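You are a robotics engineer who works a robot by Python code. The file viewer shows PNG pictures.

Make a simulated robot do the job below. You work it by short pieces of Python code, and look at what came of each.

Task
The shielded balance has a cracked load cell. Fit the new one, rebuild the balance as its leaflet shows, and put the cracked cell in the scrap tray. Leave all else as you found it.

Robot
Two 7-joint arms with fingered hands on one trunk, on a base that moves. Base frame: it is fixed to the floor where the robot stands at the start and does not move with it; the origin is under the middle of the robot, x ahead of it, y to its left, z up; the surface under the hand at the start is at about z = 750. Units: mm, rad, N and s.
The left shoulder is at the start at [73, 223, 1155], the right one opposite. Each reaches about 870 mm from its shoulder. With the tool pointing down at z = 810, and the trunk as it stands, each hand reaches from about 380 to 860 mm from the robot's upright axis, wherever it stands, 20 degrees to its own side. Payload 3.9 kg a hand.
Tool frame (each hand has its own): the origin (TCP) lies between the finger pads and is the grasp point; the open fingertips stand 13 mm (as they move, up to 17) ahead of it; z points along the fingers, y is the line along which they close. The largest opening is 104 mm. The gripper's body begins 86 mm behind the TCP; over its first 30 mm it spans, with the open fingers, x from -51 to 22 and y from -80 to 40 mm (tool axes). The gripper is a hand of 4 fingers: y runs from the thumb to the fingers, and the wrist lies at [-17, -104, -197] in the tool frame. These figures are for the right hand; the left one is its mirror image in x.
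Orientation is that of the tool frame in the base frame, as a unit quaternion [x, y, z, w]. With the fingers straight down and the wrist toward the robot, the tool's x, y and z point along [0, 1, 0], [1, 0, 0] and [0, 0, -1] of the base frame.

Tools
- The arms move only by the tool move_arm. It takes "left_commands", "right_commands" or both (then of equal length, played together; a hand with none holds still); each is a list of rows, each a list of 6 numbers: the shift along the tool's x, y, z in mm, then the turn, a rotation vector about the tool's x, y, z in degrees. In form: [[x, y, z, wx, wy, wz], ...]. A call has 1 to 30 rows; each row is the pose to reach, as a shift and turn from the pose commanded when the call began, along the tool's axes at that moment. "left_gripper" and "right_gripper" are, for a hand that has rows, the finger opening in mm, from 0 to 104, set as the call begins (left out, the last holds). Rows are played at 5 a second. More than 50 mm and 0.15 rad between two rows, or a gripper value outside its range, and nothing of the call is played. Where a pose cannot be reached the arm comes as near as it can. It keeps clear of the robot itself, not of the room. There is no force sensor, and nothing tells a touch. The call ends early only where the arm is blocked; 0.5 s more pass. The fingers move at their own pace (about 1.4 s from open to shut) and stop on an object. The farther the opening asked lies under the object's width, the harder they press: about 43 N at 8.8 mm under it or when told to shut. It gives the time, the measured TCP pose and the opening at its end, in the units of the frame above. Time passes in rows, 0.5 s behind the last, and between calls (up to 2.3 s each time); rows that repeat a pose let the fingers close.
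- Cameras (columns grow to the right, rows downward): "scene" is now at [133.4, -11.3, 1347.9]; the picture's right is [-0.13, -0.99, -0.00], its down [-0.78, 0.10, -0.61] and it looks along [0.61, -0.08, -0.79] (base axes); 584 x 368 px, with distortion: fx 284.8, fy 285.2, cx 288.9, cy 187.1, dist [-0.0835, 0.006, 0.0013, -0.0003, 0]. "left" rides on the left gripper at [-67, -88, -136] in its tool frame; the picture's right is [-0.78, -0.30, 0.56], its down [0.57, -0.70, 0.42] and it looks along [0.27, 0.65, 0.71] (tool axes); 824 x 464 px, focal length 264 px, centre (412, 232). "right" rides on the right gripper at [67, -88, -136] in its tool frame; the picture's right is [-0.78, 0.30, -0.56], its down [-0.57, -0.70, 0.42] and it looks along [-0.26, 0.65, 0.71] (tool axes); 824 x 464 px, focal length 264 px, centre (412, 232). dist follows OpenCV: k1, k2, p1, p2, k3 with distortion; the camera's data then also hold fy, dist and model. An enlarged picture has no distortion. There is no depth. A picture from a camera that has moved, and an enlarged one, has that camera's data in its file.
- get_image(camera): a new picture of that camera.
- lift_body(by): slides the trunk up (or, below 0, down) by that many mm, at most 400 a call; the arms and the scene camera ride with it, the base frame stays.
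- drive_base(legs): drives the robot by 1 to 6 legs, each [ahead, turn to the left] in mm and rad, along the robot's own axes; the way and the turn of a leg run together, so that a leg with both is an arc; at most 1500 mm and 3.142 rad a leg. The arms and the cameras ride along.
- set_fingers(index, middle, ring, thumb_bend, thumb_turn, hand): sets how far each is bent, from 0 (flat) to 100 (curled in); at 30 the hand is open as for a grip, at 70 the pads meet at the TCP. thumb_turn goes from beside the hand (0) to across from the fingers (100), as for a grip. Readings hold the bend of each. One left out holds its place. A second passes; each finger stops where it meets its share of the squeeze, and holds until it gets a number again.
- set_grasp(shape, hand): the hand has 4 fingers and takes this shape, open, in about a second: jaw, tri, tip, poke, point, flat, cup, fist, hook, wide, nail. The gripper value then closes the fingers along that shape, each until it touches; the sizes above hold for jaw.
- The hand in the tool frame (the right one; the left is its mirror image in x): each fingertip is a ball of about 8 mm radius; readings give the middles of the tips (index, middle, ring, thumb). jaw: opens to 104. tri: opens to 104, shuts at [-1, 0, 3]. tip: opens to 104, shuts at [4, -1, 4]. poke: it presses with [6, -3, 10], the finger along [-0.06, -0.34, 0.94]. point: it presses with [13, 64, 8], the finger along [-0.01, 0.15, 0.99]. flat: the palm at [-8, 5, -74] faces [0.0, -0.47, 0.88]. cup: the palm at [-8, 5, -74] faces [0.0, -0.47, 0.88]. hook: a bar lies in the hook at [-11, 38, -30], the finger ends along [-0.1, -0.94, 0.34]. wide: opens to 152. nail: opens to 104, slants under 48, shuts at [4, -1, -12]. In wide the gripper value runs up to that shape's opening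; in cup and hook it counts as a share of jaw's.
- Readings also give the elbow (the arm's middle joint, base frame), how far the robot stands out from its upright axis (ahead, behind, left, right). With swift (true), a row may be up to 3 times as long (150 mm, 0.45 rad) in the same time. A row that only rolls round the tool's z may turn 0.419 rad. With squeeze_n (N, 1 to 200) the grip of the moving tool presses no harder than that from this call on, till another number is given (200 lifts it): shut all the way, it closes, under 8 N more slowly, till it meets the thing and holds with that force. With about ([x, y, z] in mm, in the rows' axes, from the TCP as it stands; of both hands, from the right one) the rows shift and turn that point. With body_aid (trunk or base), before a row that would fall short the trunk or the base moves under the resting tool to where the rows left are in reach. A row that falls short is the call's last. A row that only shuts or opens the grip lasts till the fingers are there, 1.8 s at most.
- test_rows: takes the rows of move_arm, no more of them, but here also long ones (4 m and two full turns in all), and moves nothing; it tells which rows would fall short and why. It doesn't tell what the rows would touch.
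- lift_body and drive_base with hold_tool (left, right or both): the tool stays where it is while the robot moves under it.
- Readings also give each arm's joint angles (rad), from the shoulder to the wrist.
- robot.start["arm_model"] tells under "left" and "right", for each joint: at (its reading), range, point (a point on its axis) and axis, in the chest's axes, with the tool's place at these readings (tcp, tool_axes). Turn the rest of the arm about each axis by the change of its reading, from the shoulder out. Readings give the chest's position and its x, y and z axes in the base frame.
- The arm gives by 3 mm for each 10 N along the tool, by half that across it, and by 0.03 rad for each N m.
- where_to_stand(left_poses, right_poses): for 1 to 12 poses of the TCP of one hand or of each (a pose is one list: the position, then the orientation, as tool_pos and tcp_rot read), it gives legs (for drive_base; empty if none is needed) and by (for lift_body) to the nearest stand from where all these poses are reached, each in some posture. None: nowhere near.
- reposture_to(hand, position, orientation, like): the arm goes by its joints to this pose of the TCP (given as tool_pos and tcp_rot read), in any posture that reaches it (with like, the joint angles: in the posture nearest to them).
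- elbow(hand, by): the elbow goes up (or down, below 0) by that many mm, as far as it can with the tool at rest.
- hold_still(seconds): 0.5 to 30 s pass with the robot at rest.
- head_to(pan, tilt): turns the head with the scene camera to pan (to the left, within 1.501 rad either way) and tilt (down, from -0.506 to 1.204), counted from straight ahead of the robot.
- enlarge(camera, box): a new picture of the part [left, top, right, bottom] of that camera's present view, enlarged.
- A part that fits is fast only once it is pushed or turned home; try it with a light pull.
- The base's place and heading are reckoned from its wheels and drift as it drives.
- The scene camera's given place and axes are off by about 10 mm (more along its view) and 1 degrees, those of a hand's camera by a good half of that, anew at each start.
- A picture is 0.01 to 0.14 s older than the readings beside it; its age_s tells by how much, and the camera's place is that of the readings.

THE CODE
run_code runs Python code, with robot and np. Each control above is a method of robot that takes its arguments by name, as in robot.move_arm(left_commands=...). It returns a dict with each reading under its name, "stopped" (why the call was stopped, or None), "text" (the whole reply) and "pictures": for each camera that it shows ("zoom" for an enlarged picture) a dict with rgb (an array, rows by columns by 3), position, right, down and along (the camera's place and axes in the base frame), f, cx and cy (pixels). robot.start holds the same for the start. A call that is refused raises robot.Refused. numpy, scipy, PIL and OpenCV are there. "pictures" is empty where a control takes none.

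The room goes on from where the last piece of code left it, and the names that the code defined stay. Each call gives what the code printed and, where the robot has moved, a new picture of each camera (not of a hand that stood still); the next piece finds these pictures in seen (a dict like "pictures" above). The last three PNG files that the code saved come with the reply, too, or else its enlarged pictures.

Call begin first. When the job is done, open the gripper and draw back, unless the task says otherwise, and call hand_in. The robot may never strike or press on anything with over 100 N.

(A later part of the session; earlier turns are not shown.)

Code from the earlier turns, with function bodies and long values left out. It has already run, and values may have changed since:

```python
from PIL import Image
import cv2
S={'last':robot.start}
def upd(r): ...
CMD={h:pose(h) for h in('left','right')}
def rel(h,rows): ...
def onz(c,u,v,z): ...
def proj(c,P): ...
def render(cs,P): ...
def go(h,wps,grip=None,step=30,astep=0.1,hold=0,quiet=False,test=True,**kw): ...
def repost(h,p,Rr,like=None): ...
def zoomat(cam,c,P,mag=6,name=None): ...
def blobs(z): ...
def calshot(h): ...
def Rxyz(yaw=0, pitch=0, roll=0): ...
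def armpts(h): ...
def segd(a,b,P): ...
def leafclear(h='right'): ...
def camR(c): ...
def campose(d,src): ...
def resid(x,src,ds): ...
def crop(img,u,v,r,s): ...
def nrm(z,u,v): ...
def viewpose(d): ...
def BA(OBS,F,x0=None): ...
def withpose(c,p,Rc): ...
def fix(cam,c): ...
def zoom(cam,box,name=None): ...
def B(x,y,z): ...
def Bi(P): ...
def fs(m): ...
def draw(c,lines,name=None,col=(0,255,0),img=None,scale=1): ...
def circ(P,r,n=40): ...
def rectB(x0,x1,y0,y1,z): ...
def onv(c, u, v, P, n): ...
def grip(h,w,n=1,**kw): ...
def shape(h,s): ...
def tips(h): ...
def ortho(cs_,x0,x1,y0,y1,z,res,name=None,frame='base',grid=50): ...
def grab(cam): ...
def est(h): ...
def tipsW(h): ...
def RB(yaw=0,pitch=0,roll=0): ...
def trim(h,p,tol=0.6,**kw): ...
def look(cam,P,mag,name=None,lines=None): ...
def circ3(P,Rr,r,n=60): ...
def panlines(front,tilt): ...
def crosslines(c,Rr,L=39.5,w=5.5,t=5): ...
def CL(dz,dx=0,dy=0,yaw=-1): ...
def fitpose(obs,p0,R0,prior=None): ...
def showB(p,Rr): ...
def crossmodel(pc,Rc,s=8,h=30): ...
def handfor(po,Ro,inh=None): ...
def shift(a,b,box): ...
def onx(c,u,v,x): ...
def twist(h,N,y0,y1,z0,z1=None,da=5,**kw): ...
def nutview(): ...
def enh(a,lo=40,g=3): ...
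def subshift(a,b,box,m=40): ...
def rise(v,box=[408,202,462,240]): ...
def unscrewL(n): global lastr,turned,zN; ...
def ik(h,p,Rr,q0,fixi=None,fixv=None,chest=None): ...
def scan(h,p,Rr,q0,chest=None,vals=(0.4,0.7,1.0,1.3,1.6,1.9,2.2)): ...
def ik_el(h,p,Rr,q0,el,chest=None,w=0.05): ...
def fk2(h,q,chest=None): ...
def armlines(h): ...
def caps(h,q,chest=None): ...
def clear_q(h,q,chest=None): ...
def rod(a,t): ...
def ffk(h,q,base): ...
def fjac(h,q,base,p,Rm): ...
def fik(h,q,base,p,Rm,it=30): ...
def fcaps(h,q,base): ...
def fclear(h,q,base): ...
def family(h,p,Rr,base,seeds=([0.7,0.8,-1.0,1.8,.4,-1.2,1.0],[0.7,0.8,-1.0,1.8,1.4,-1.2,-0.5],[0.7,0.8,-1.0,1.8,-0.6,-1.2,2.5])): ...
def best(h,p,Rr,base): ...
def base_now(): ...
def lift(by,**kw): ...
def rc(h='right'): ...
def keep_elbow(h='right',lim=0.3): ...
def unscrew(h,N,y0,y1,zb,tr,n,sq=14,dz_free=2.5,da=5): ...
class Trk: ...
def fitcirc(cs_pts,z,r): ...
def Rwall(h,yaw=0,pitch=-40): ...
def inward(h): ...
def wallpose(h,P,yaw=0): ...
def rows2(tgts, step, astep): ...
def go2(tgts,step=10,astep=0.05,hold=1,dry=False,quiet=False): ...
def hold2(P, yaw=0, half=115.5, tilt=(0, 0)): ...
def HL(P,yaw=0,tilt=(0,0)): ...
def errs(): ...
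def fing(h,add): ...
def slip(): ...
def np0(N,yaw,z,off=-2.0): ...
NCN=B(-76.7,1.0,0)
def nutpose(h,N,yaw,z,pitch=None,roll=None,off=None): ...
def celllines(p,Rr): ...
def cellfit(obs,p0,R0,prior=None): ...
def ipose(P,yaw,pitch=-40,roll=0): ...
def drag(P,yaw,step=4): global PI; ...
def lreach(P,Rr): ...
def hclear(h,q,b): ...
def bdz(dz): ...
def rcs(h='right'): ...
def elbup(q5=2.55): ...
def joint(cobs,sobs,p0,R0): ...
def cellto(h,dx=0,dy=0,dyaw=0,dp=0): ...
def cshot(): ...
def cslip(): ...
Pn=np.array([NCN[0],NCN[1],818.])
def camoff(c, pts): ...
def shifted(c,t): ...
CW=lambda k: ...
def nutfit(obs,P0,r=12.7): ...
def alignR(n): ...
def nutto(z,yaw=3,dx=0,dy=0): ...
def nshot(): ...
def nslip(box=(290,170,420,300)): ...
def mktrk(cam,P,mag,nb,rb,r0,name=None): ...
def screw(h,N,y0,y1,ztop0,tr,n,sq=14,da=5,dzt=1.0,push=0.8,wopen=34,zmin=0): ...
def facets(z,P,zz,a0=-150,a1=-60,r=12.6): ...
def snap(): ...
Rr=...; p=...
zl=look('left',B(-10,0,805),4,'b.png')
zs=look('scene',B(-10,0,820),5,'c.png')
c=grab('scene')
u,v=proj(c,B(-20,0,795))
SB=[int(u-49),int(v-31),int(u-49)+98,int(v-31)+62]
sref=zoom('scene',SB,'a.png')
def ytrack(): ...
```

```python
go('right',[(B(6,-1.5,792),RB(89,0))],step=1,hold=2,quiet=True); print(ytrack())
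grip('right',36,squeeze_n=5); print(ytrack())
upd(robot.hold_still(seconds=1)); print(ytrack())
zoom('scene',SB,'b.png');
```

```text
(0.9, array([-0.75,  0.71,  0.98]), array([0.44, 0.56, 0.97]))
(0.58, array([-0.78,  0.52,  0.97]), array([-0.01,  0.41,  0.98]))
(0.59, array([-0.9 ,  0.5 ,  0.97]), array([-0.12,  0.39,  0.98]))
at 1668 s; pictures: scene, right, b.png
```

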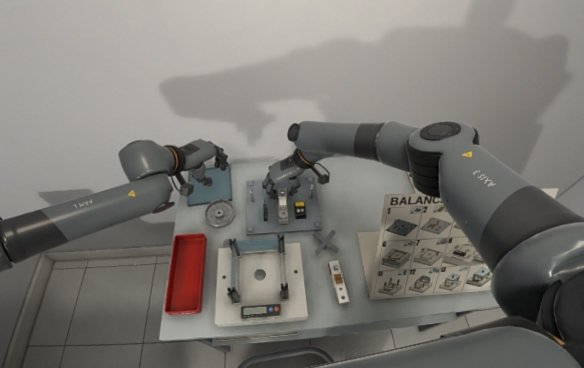

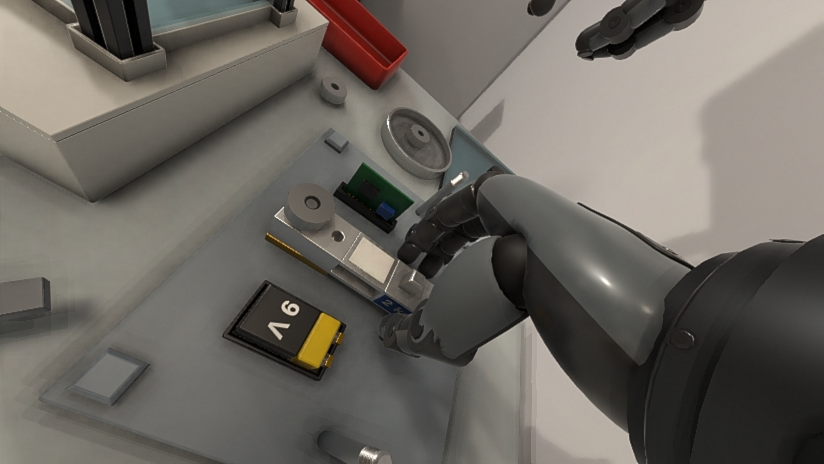

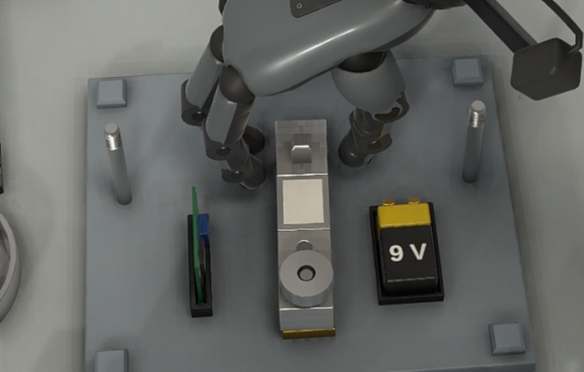

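```python
def pegoff(name=None):
    return ytrack()[0]
def right_away():
    go('right',[(B(6,-3,860),RB(88,0))],step=15,quiet=True)
    go('right',[(np.array([610,-170,935.]),Rxyz(72,0)),(np.array([620,-260,965.]),Rxyz(55,5))],step=25,quiet=True); print('rc',rc())
def left_to_nut(yaw):
    go('left',[(np.array([535,-40,880.]),RB(yaw,1)),nutpose('left',NCN,yaw,835)],grip=34,step=25,quiet=True)
    go('left',[nutpose('left',NCN,yaw,810)],step=6,hold=1)
def left_away():
    p_,R_=CMD['left']; go('left',[(p_+[0,0,45],R_),(np.array([600,100,930.]),Rxyz(-40,10))],step=25,hold=0,quiet=True)
right_away(); print(ytrack())
left_to_nut(-20)
trN=mktrk('right',Pn-[0,0,6],6,[365,185,470,215],[310,375,590,440],0,'a.png')
strips=[]; snap()
for k in range(2):
    grip('left',0,squeeze_n=22)
    twist('left',NCN,-20,5,809.8,809.8,hold=1,da=3); print(S['left_width'],trN()); snap()
    grip('left',34); snap()
    if k==0: twist('left',NCN,5,-20,810,hold=1,da=7)
Image.fromarray(np.vstack(strips)).save('b.png')
left_away(); print(ytrack()); zoom('scene',SB,'c.png');
```

```text
rc 98
(0.61, array([-1.94,  0.95,  0.96]), array([-1.14,  0.71,  0.98]))
left pos [521.8 -63.1 807.9] err [-0.95  1.2  -2.1 ] aerr [-0.1 -0.1 -0.2] w 35.2 q [0.648, 0.393, -1.358, 1.449, 0.105, -0.859, 1.148] t 1675.6
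16.4 (-0.04, 0.91)
16.0 (-0.04, 0.94)
(1.02, array([-0.94,  3.02,  0.95]), array([0.4 , 2.84, 0.97]))
at 1689 s; pictures: scene, right, a.png, b.png, c.png
```

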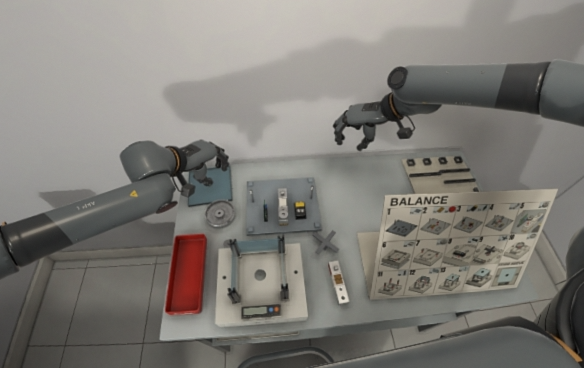

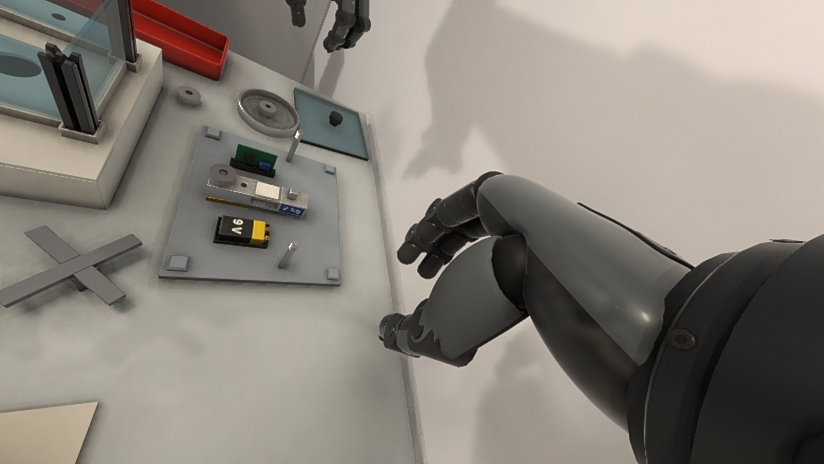

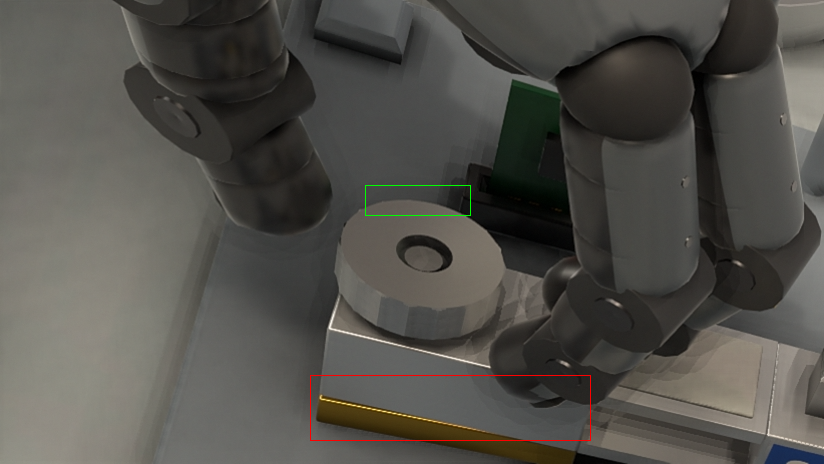

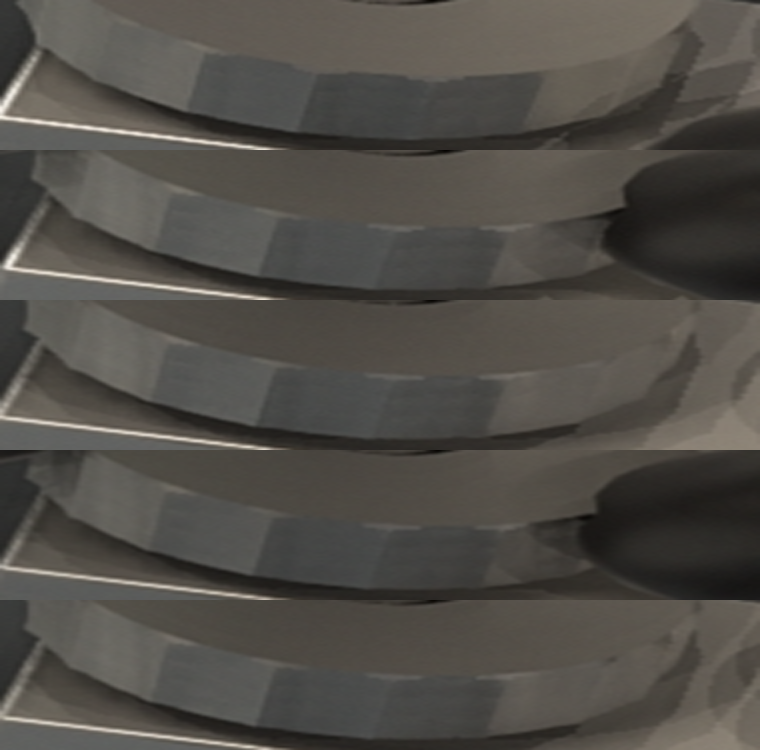

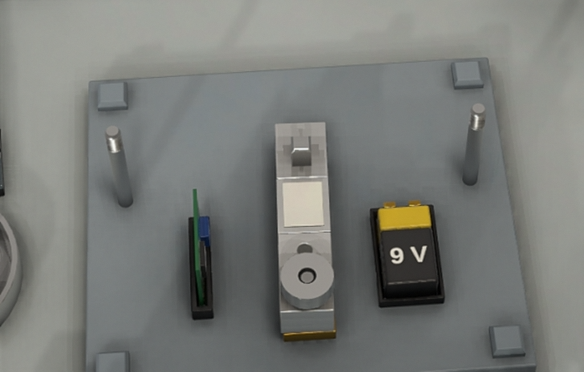

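```python
def pegy(z,sl_,sr_,pg_):
    a,b_,c_=onz(z,*sl_,827.5),onz(z,*sr_,827.5),onz(z,*pg_,808); return (Bi(c_)-(Bi(a)+Bi(b_))/2).round(1)
z=zoom('scene',SB); print('peg vs studs now',pegy(z,(113,134),(478,109),(301.5,143)))
def right_to_peg(y):
    go('right',[(np.array([610,-150,930.]),Rxyz(75,0))],grip=38,step=25,quiet=True)
    go('right',[(B(6,y,860),RB(88,0)),(B(6,y,825),RB(88,0))],step=25,quiet=True)
    go('right',[(B(6,y,792.5),RB(88.5,0))],step=6,hold=1); print(rc(),Bi(est('right')[0]).round(1))
right_to_peg(-0.5)
print(ytrack()); grip('right',0,squeeze_n=10); print(S['right_width'],ytrack())
for dy in (1,2,3):
    go('right',[(B(6,-0.5+dy,792.5),RB(88.5+dy*0.6,0))],step=1,hold=2,quiet=True); yt=ytrack(); print(dy,S['right_width'],yt,Bi(est('right')[0]).round(1),np.array(S['right_fingertips'])[[0,1,3],1])
    if yt[0]>3.0: break
zoom('scene',SB,'b.png');
```

```text
peg vs studs now [  0.1  -2.2 -19.5]
right pos [601.2 -72.  790.8] err [-2.    0.02 -1.7 ] aerr [0.1 0.2 0.1] w 36.2 q [1.101, 0.457, -1.569, 0.843, 2.272, -0.71, -1.339] t 1693.9
74 [  4.5  -0.3 790.9]
(0.9, array([-1.32,  3.06,  0.98]), array([-0.13,  2.91,  0.99]))
20.6 (1.06, array([-1.81,  3.1 ,  0.99]), array([-0.41,  2.9 ,  0.98]))
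1 20.6 (1.19, array([-1.91,  3.14,  0.98]), array([-0.34,  2.99,  0.99])) [  3.9   0.  790.6] [ 17.1  17.2 -20. ]
2 20.5 (1.5, array([-2.64,  3.14,  0.98]), array([-0.67,  2.93,  0.99])) [  5.    0.8 790.8] [ 17.1  17.2 -20. ]
3 20.5 (2.22, array([-4.01,  3.44,  0.96]), array([-1.08,  3.17,  0.99])) [  4.9   0.6 791.3] [ 17.1  16.8 -20. ]
at 1699 s; pictures: scene, right, b.png
```

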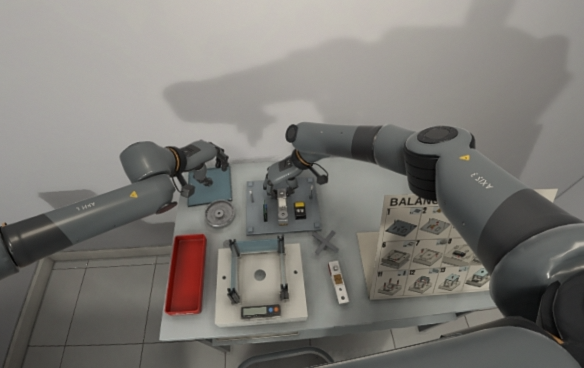

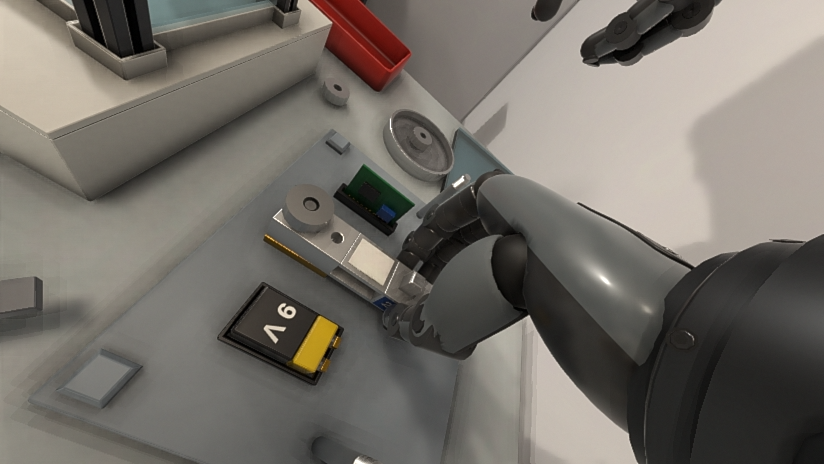

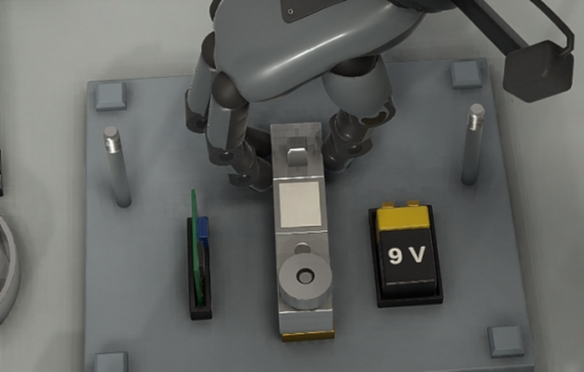

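```python
for k in range(2):
    upd(robot.hold_still(seconds=2)); print(ytrack(),Bi(est('right')[0]).round(1))
go('right',[(B(6,1.5,792.5),RB(90,0))],step=1,hold=1,quiet=True); print(ytrack())
grip('right',36,squeeze_n=5); print(ytrack())
z=zoom('scene',SB,'b.png');
```

```text
(2.25, array([-3.85,  3.4 ,  0.96]), array([-0.88,  3.12,  0.99])) [  4.9   0.6 791.3]
(2.25, array([-3.87,  3.41,  0.96]), array([-0.9 ,  3.12,  0.99])) [  4.9   0.6 791.3]
(2.12, array([-3.  ,  3.35,  0.97]), array([-0.2 ,  3.18,  0.99]))
(1.65, array([-2.28,  3.1 ,  0.98]), array([-0.11,  2.88,  0.99]))
at 1705 s; pictures: scene, right, b.png
```

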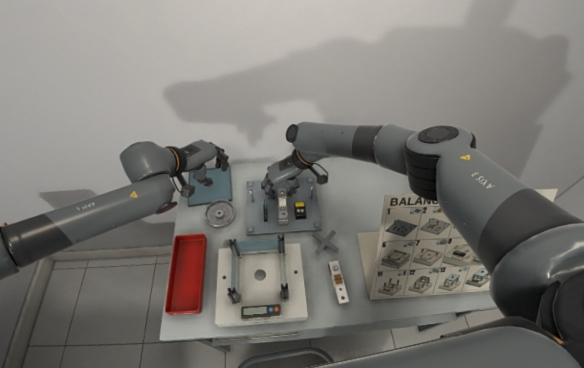

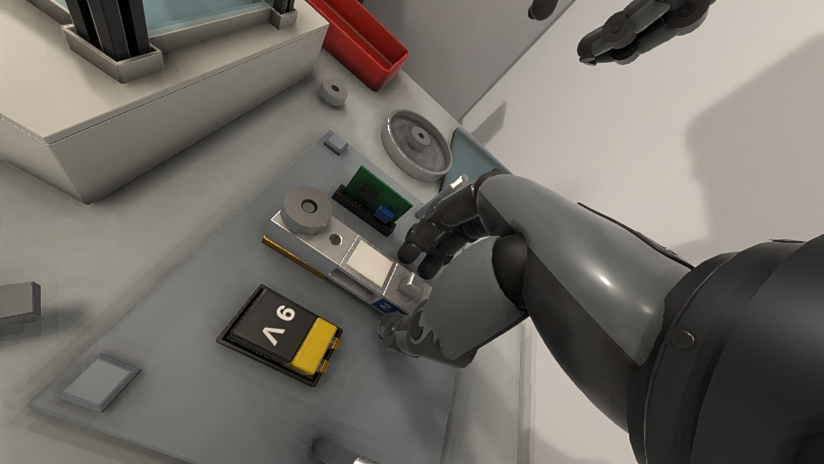

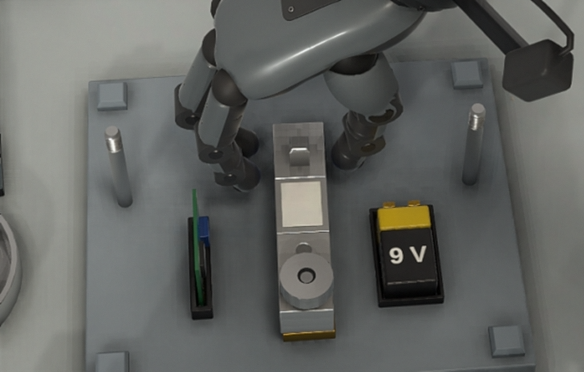

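```python
grip('right',0,squeeze_n=10); print(S['right_width'],ytrack())
for y in (2.5,3.3,4.1,4.9,5.6):
    go('right',[(B(6,y,792.5),RB(90.5,0))],step=1,hold=2,quiet=True); yt=ytrack(); print(y,S['right_width'],yt,Bi(est('right')[0]).round(1))
    if yt[0]>3.7: break
go('right',[(B(6,y-1.5,792.5),RB(90.5,0))],step=1,hold=1,quiet=True); print(ytrack())
grip('right',36,squeeze_n=5); print(ytrack())
z=zoom('scene',SB,'b.png');
```

```text
21.9 (1.53, array([-1.93,  3.08,  0.98]), array([0.09, 2.81, 0.99]))
2.5 20.9 (1.73, array([-2.82,  3.05,  0.98]), array([-0.54,  2.68,  0.97])) [  4.4   2.1 792. ]
3.3 20.6 (1.79, array([-2.81,  3.07,  0.98]), array([-0.45,  2.77,  0.97])) [  4.4   2.2 792. ]
4.1 20.6 (1.94, array([-3.37,  2.94,  0.98]), array([-0.81,  2.53,  0.98])) [  4.2   3.4 791.8]
4.9 20.8 (2.16, array([-3.8 ,  3.06,  0.98]), array([-0.94,  2.66,  0.99])) [  3.6   3.1 791.4]
5.6 20.8 (2.21, array([-3.95,  3.04,  0.98]), array([-1.03,  2.64,  0.98])) [  3.6   3.1 791.4]
(2.08, array([-3.11,  3.06,  0.98]), array([-0.37,  2.73,  0.98]))
(1.76, array([-2.33,  3.09,  0.98]), array([-0.01,  2.85,  0.99]))
at 1712 s; pictures: scene, b.png
```

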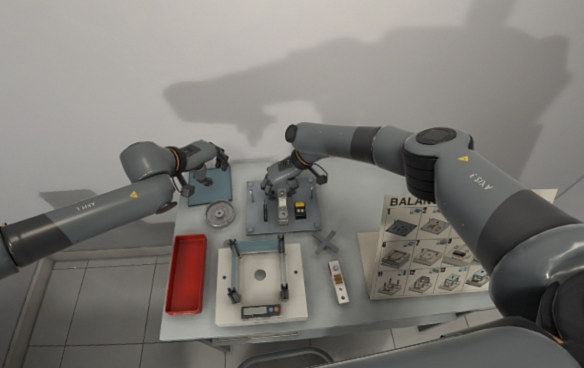

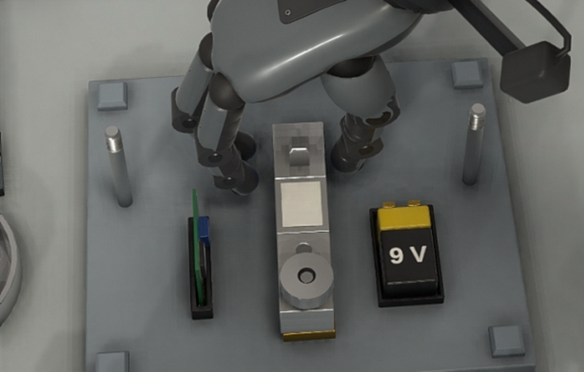

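```python
right_away(); y_before=ytrack(); print(y_before)
left_to_nut(5)
trN=mktrk('right',Pn-[0,0,6],6,[365,185,470,215],[310,375,590,440],0,'a.png')
strips=[]; snap()
for k in range(4):
    grip('left',0,squeeze_n=24)
    y=5
    for j in range(2):
        twist('left',NCN,y,y-8,809.8,809.6,hold=1,da=3); y-=8; snap()
    twist('left',NCN,y,-20,809.6,809.6,hold=1,da=3); print(S['left_width'])
    grip('left',34)
    twist('left',NCN,-20,5,810,hold=1,da=7); snap(); print(trN())
Image.fromarray(np.vstack(strips)).save('b.png')
```

```text
rc 99
(1.97, array([-3.93,  2.31,  0.94]), array([-1.33,  2.02,  0.98]))
left pos [523.1 -60.9 808. ] err [ 0.17  2.55 -2.  ] aerr [-0.   0.2 -0.1] w 34.3 q [0.583, 0.251, -1.292, 1.37, -0.047, -1.164, 1.48] t 1720.0
13.0
(-0.04, 0.99)
14.3
(0.04, 0.99)
13.7
(0.04, 1.0)
13.9
(0.12, 0.99)
at 1748 s; pictures: scene, right, left, a.png, b.png
```

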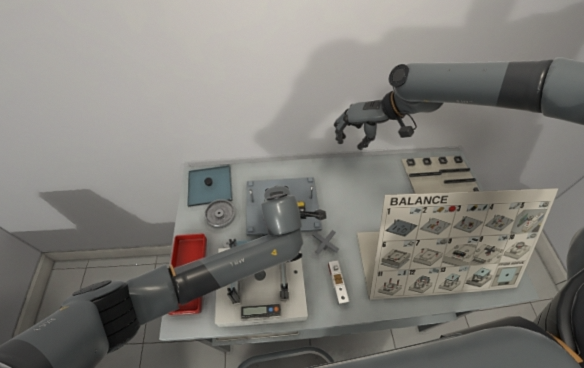

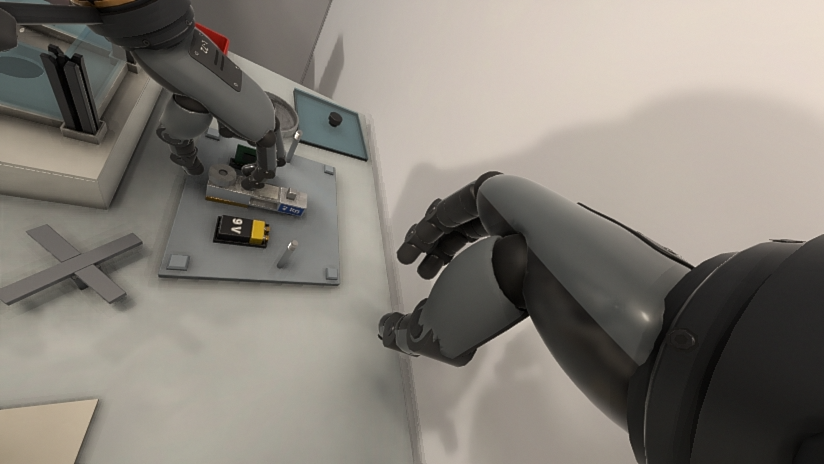

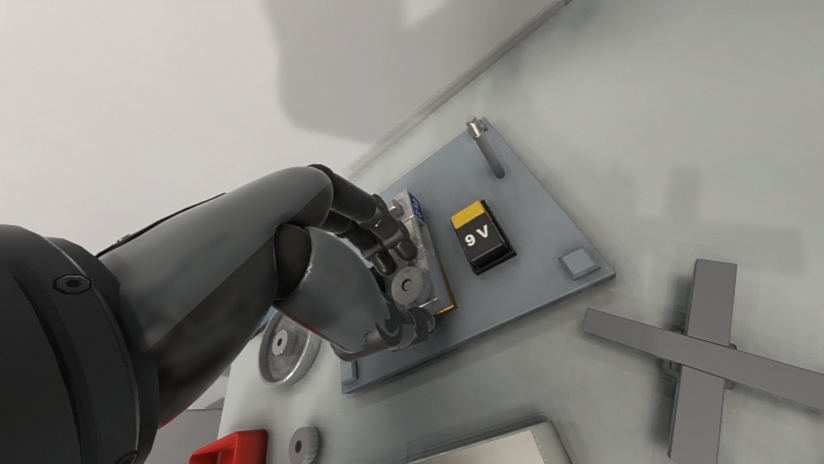

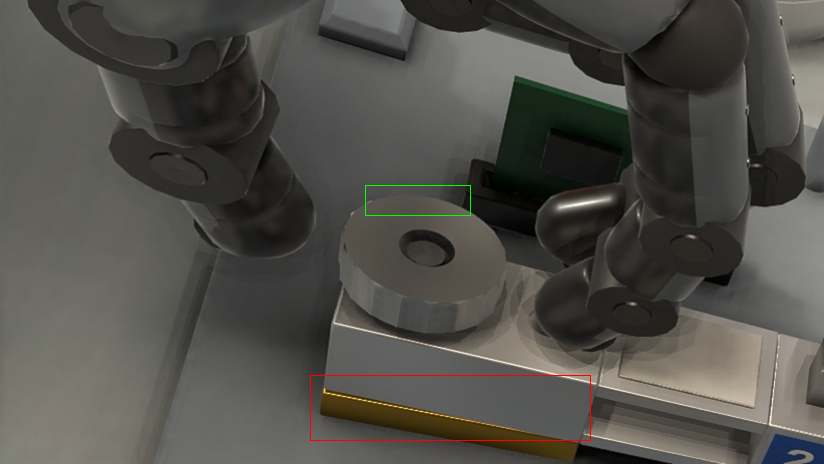

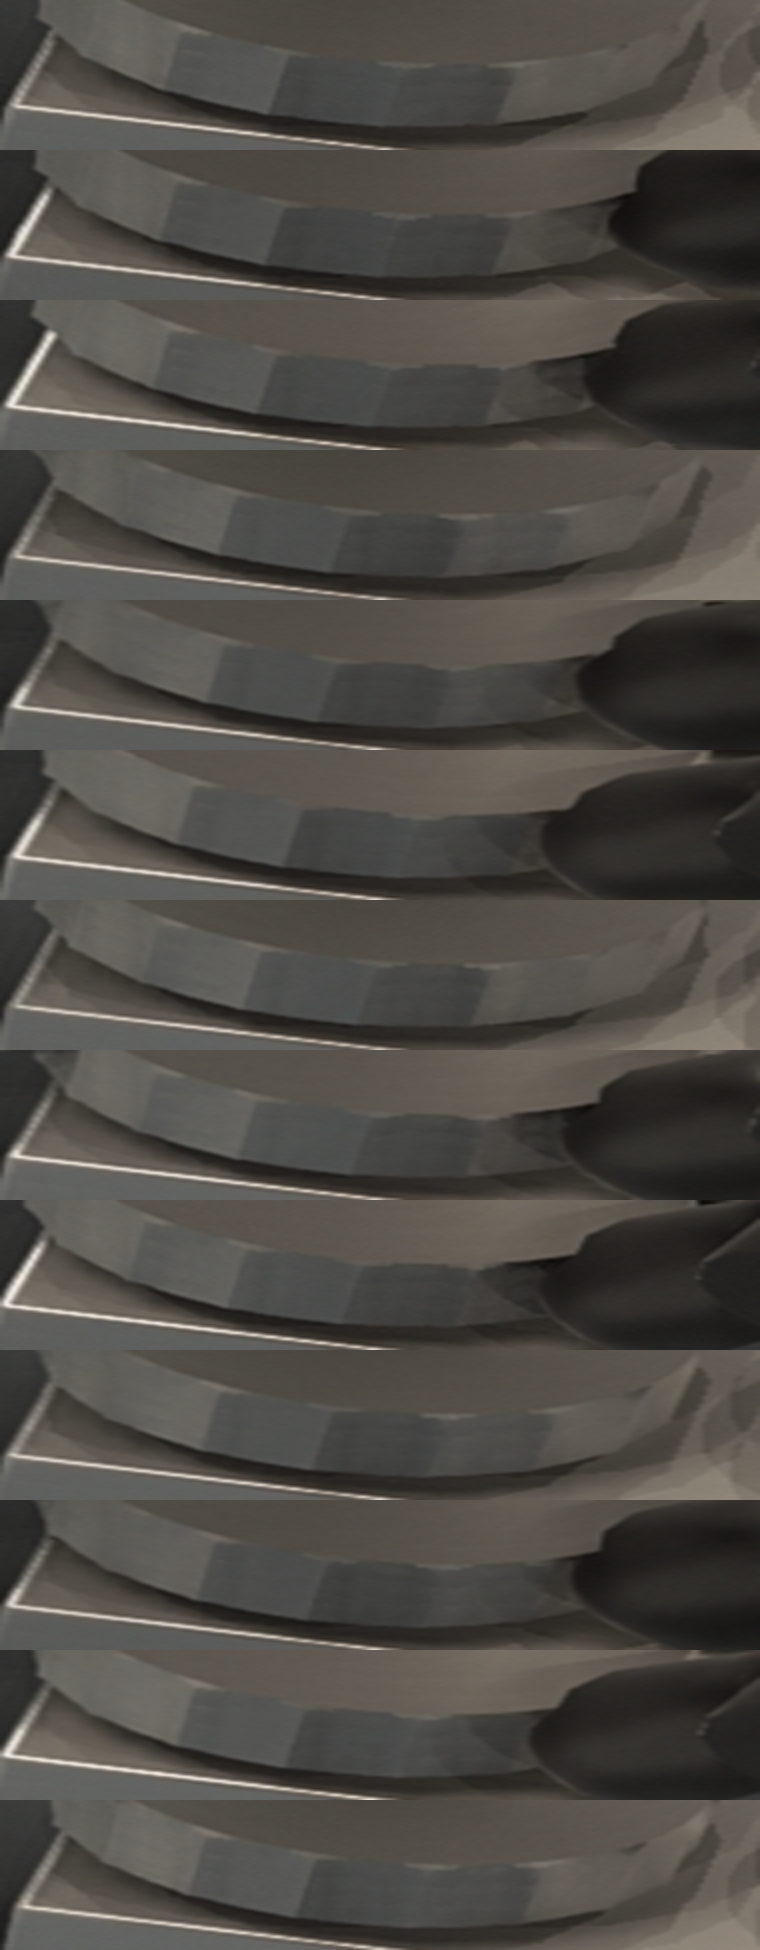

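```python
strips=[]; snap()
for k in range(3):
    grip('left',0,squeeze_n=28)
    twist('left',NCN,5,-25,809.7,809.4,hold=1,da=3); print(S['left_width'])
    grip('left',34)
    twist('left',NCN,-25,5,810,hold=1,da=7); snap(); print(trN())
Image.fromarray(np.vstack(strips)).save('a.png')
left_away(); print(ytrack()); z=zoom('scene',SB,'b.png'); zl=look('left',B(-40,0,790),4.5,'c.png')
```

```text
11.9
(0.04, 0.99)
13.8
(0.28, 0.98)
12.2
(0.28, 0.98)
(0.41, array([0.07, 2.66, 0.94]), array([0.61, 2.5 , 0.96]))
at 1770 s; pictures: scene, left, a.png, b.png, c.png
```

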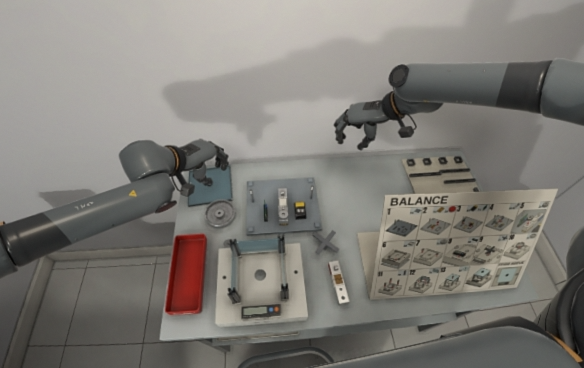

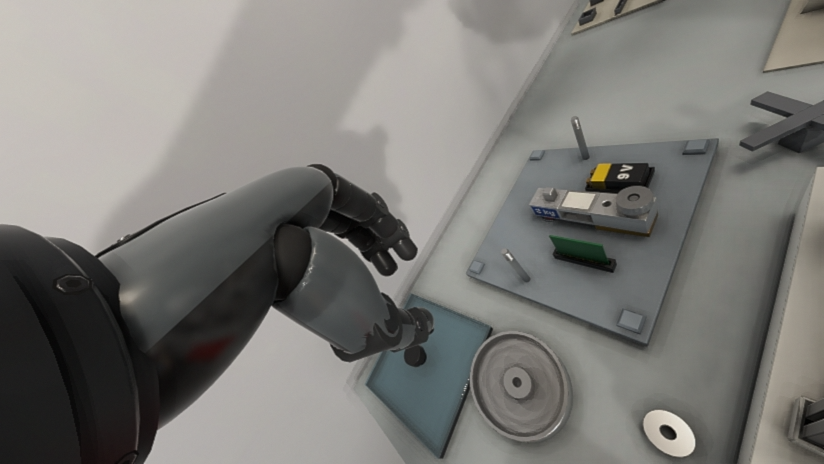

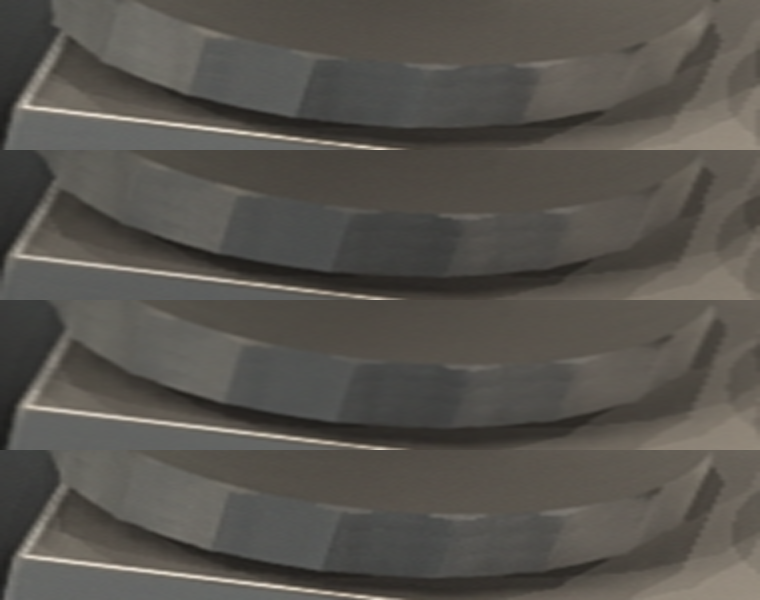

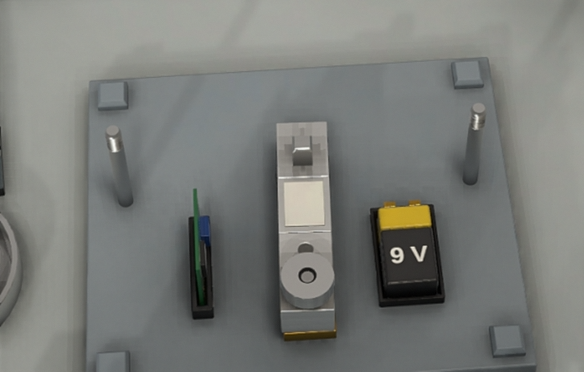

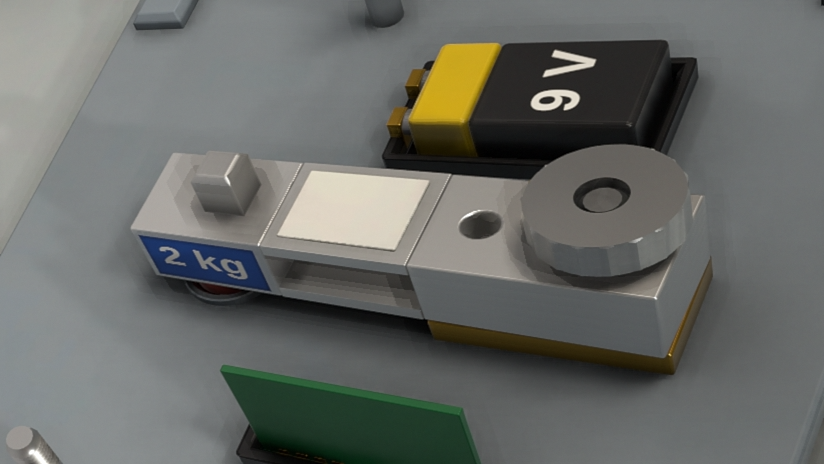

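```python
left_to_nut(-30)
for k in range(4):
    grip('left',0,squeeze_n=28 if k<2 else 20)
    twist('left',NCN,-30,5,809.5,809.7,hold=1,da=3); w=S['left_width']
    grip('left',34); print(w,trN())
    if k<3: twist('left',NCN,5,-30,809.8,hold=1,da=7)
left_away(); print(ytrack())
RH=RB(90,0,10)
go('right',[(np.array([610,-150,930.]),Rxyz(75,0))],grip=38,step=25,quiet=True)
go('right',[(B(9,0,860),RB(90,0,5)),(B(9,0,825),RH)],step=25,quiet=True); print(rc())
go('right',[(B(9,0,792),RH)],step=6,hold=1); print(rc(),Bi(est('right')[0]).round(1))
zl=look('left',B(-10,0,795),4,'a.png'); z=zoom('scene',SB,'b.png')
```

```text
left pos [521.9 -63.4 808.3] err [-0.68  1.2  -1.7 ] aerr [ 0.  -0.1 -0.3] w 35.9 q [0.654, 0.426, -1.34, 1.463, 0.216, -0.752, 0.922] t 1774.3
14.4 (0.04, 1.0)
15.8 (0.12, 1.0)
15.4 (0.2, 0.99)
15.7 (0.28, 0.99)
(1.39, array([-1.37,  2.79,  0.94]), array([0.46, 2.62, 0.96]))
98
Traceback (most recent call last):
  File "code182", line 12, in <module>
    go('right',[(B(9,0,792),RH)],step=6,hold=1); print(rc(),Bi(est('right')[0]).round(1))
    ~~^^^^^^^^^^^^^^^^^^^^^^^^^^^^^^^^^^^^^^^^^
  File "code10", line 13, in go
    raise RuntimeError('NOT MOVED: '+t['text'].split('\n')[0])
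RuntimeError: NOT MOVED: right hand would fall short: row 3, 4, 5, 6, 7 (row 3: the arm is stretched; short by 7.0 mm and 0.0 rad; the last pose is in reach with the trunk moved by -150.0 mm; with body_aid the robot looks for a place from which the rows are in reach)
at 1808 s; pictures: scene, right, left, 3129_zoom.png, 3136_zoom.png, 3139_zoom.png
```

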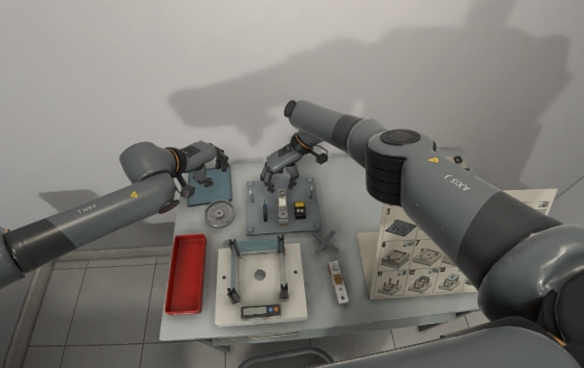

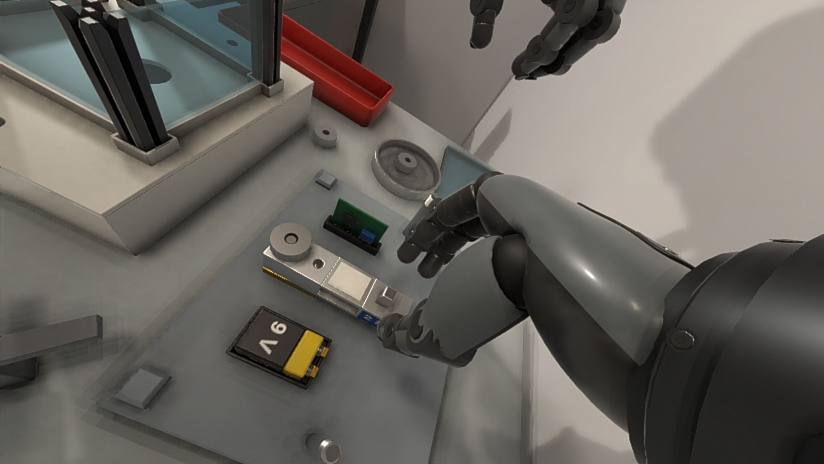

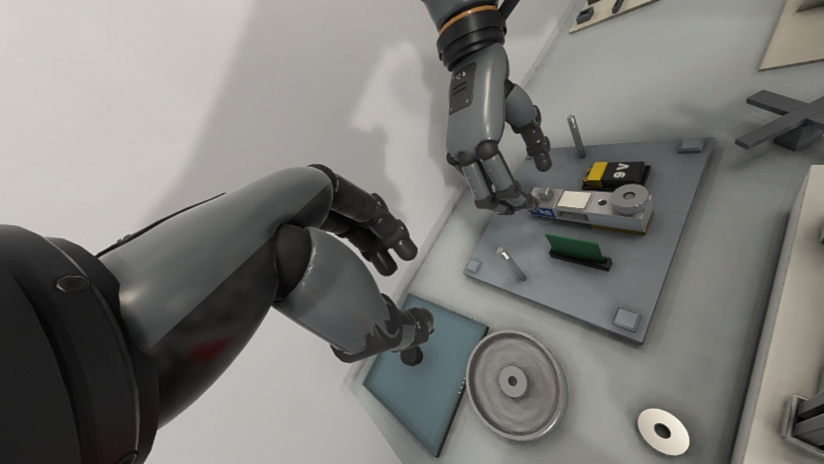

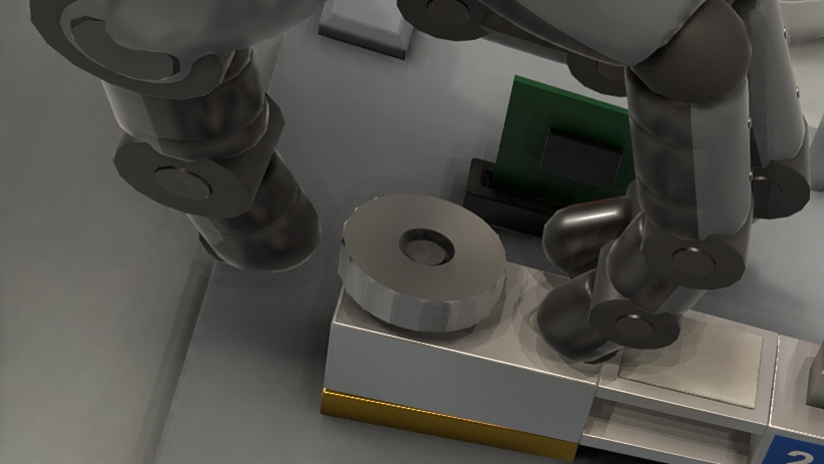

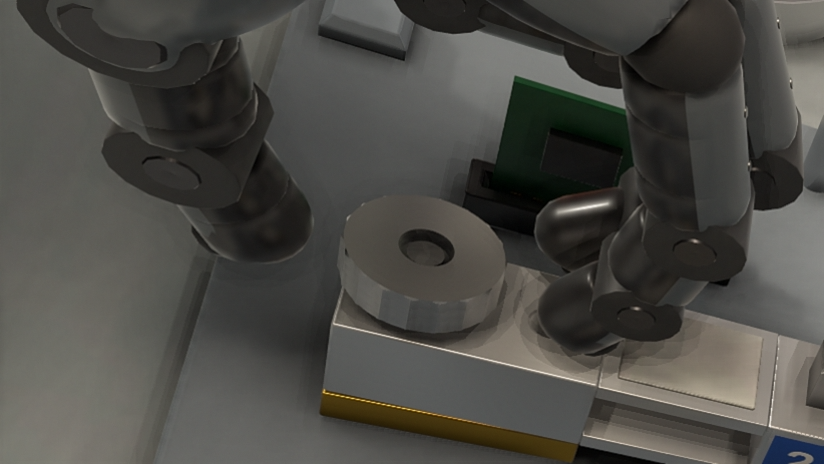

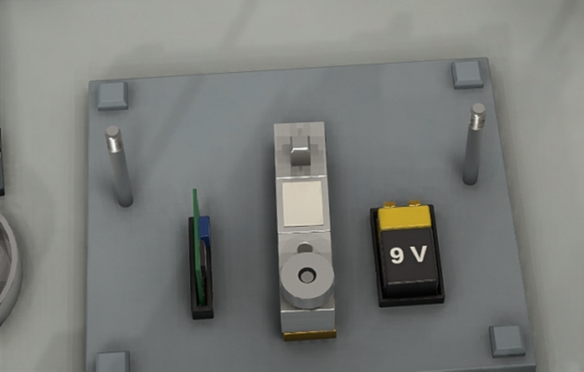

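```python
RH=RB(90,0,3.5)
go('right',[(B(9,0,820),RH)],step=6,quiet=True)
go('right',[(B(9,0,792.5),RH)],step=6,hold=1); print(rc(),Bi(est('right')[0]).round(1))
print(ytrack()); grip('right',0,squeeze_n=16); print(S['right_width'],ytrack())
for y in (1,2,3,4,5):
    go('right',[(B(9,y,792.5),RH)],step=1,hold=2,quiet=True); yt=ytrack(); print(y,S['right_width'],yt,Bi(est('right')[0]).round(1))
    if yt[0]>3.3: break
z=zoom('scene',SB,'b.png')
for yaw in (5,-10,-25):
    wps=[(np.array([535,-40,880.]),RB(yaw,1)),nutpose('left',NCN,yaw,835),nutpose('left',NCN,yaw,810)]
    print(yaw,robot.test_rows(left_commands=rel('left',wps))['text'].split('\n')[0][:250])
```

```text
right pos [605.4 -70.9 791.3] err [-0.84  0.87 -1.2 ] aerr [0.1 0.4 0.2] w 35.9 q [1.084, 0.319, -1.45, 0.569, 2.255, -0.904, -1.438] t 1810.0
73 [  8.7   1.1 790.9]
(1.31, array([-1.74,  3.01,  0.98]), array([-0.01,  2.9 ,  0.99]))
20.6 (0.23, array([-0.31,  2.88,  0.98]), array([-0.01,  2.85,  0.99]))
1 19.7 (1.27, array([-1.92,  3.03,  0.98]), array([-0.25,  2.99,  0.99])) [  8.7   0.9 790.6]
2 19.8 (2.17, array([-3.08,  2.88,  0.98]), array([-0.22,  2.95,  0.99])) [  8.6   1.8 790.5]
3 19.7 (3.23, array([-4.77,  2.9 ,  0.96]), array([-0.51,  2.92,  0.98])) [  8.8   3.  791.9]
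4 18.4 (4.0, array([-6.  ,  2.94,  0.95]), array([-0.73,  3.01,  0.99])) [  8.9   3.5 791.8]
5 every row is in reach
-10 every row is in reach
-25 every row is in reach
at 1815 s; pictures: scene, right, b.png
```

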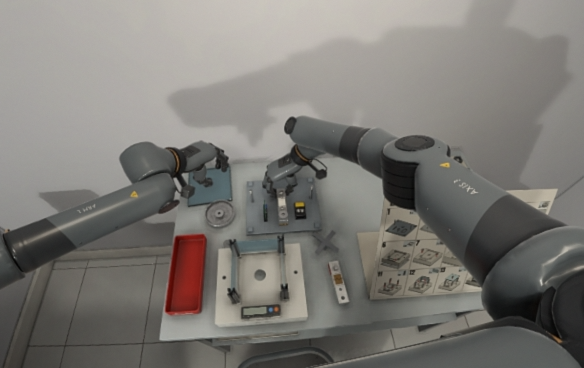

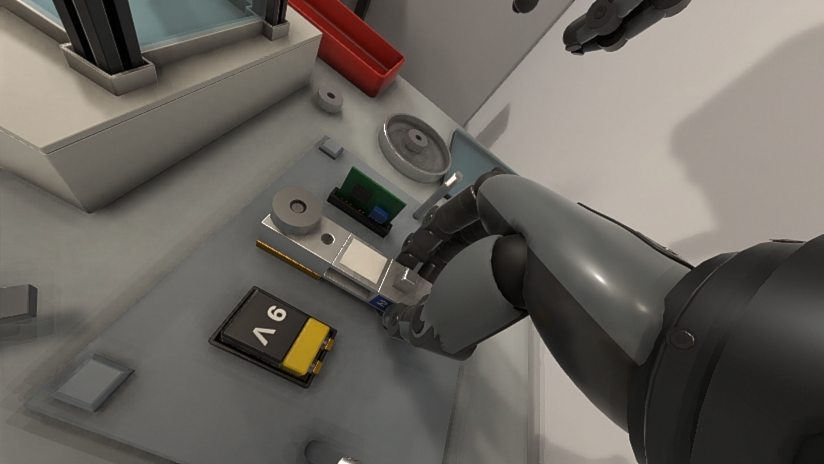

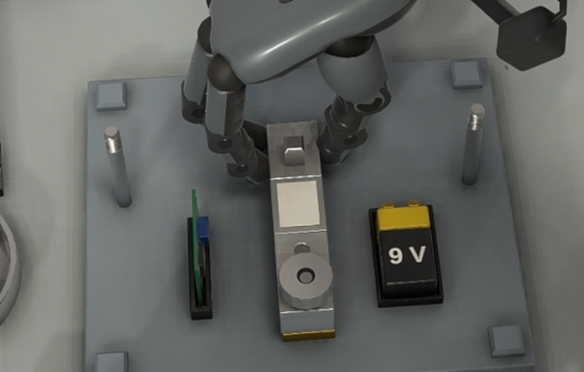

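```python
go('left',[(np.array([510,60,930.]),RB(-5,1)),(np.array([495,-58,905.]),RB(3,1)),(np.array([508,-62,840.]),RB(3,1))],grip=33,step=20,quiet=True)
go('left',[nutpose('left',NCN,3,826)],step=5,hold=1)
zr=look('right',B(-40,0,830),1.6,'a.png'); zl=look('left',B(-40,0,820),2,'b.png')
```

```text
left pos [523.2 -62.7 824.1] err [ 0.27  0.82 -1.9 ] aerr [ 0.  -0.3 -0.2] w 31.7 q [0.581, 0.271, -1.274, 1.428, -0.04, -1.178, 1.431] t 1820.7
at 1821 s; pictures: scene, left, a.png, b.png
```

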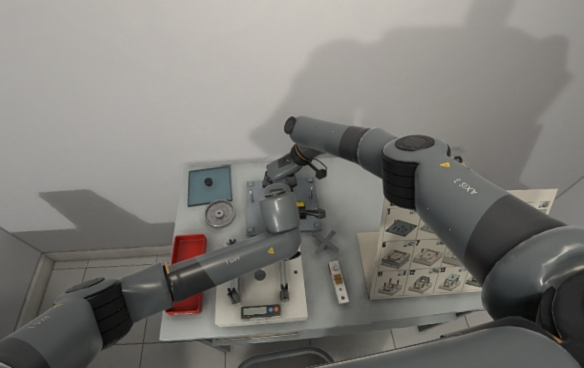

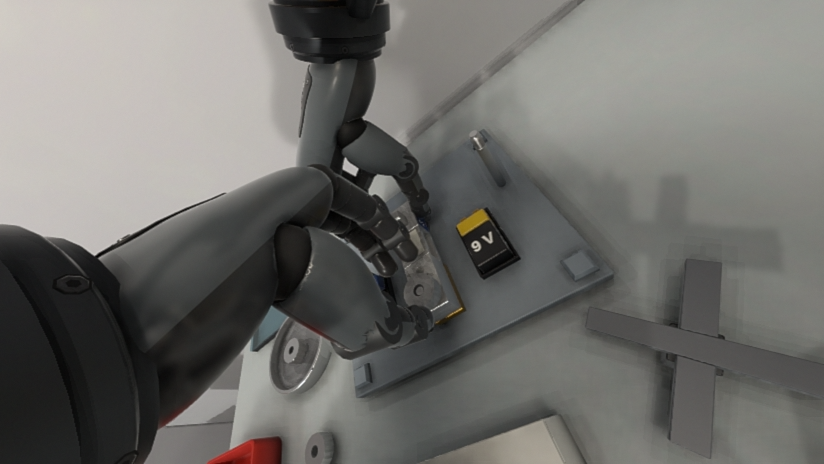

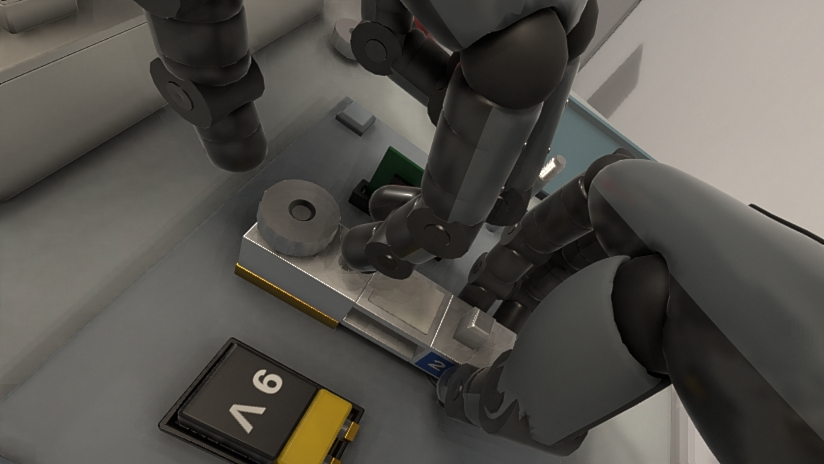

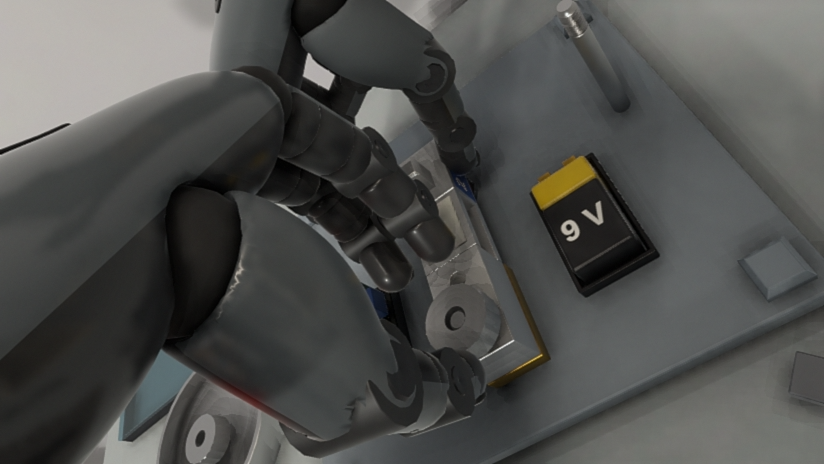

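```python
go('left',[nutpose('left',NCN,5,810)],step=5,hold=1,quiet=True)
c=grab('right'); u,v=proj(c,B(-75,0,802)); NB=[int(u-50),int(v-28),int(u-50)+100,int(v-28)+56]
u,v=proj(c,B(-30,-22,790)); YB=[int(u-110),int(v-62),int(u-110)+220,int(v-62)+124]
yref=zoom('right',YB,'a.png')
def ytrack2():
    z=zoom('right',YB); ug,vg=proj(yref,B(-12,-12.5,787)); ub,vb=proj(yref,B(-25,-48,779))
    g=subshift(yref,z,[int(ug-45),int(vg-35),int(ug+45),int(vg+35)],m=25); b=subshift(yref,z,[int(ub-50),int(vb-50),int(ub+50),int(vb+40)],m=25)
    d=proj(yref,B(-12,-11.5,787))-proj(yref,B(-12,-12.5,787)); return round(float((g[:2]-b[:2])@d/(d@d)*76.5/63),2),round(g[2],2),round(b[2],2)
strips=[]
def snap2():
    z=zoom('right',NB); strips.append(cv2.resize(np.ascontiguousarray(z['rgb']),None,fx=0.6,fy=0.6,interpolation=cv2.INTER_AREA))
snap2()
for k in range(7):
    grip('left',0,squeeze_n=18 if k<3 else 26)
    twist('left',NCN,5,-25,809.7,809.4,hold=1,da=3); w=S['left_width']
    grip('left',33)
    twist('left',NCN,-25,5,810,hold=1,da=7); snap2(); print(k,w,ytrack2(),Bi(est('right')[0]).round(1),S['right_width'])
Image.fromarray(np.vstack([np.hstack(strips[i:i+2]) for i in range(0,8,2)])).save('b.png')
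```

```text
0 13.4 (-0.06, np.float64(0.99), np.float64(0.98)) [  9.1   4.4 791.3] 18.4
1 16.2 (-0.1, np.float64(0.98), np.float64(0.99)) [  8.5   4.4 791. ] 18.8
2 17.2 (-0.19, np.float64(0.98), np.float64(0.99)) [  8.6   4.3 791. ] 18.8
3 15.0 (-0.42, np.float64(0.97), np.float64(0.97)) [  8.6   4.3 791.1] 18.4
4 14.9 (-0.44, np.float64(0.98), np.float64(0.97)) [  8.5   4.3 791.1] 18.3
5 14.7 (-0.64, np.float64(0.97), np.float64(0.96)) [  9.6   4.9 791.3] 18.3
6 15.6 (-0.71, np.float64(0.98), np.float64(0.95)) [  9.6   4.9 791.4] 18.3
at 1870 s; pictures: scene, left, a.png, b.png
```

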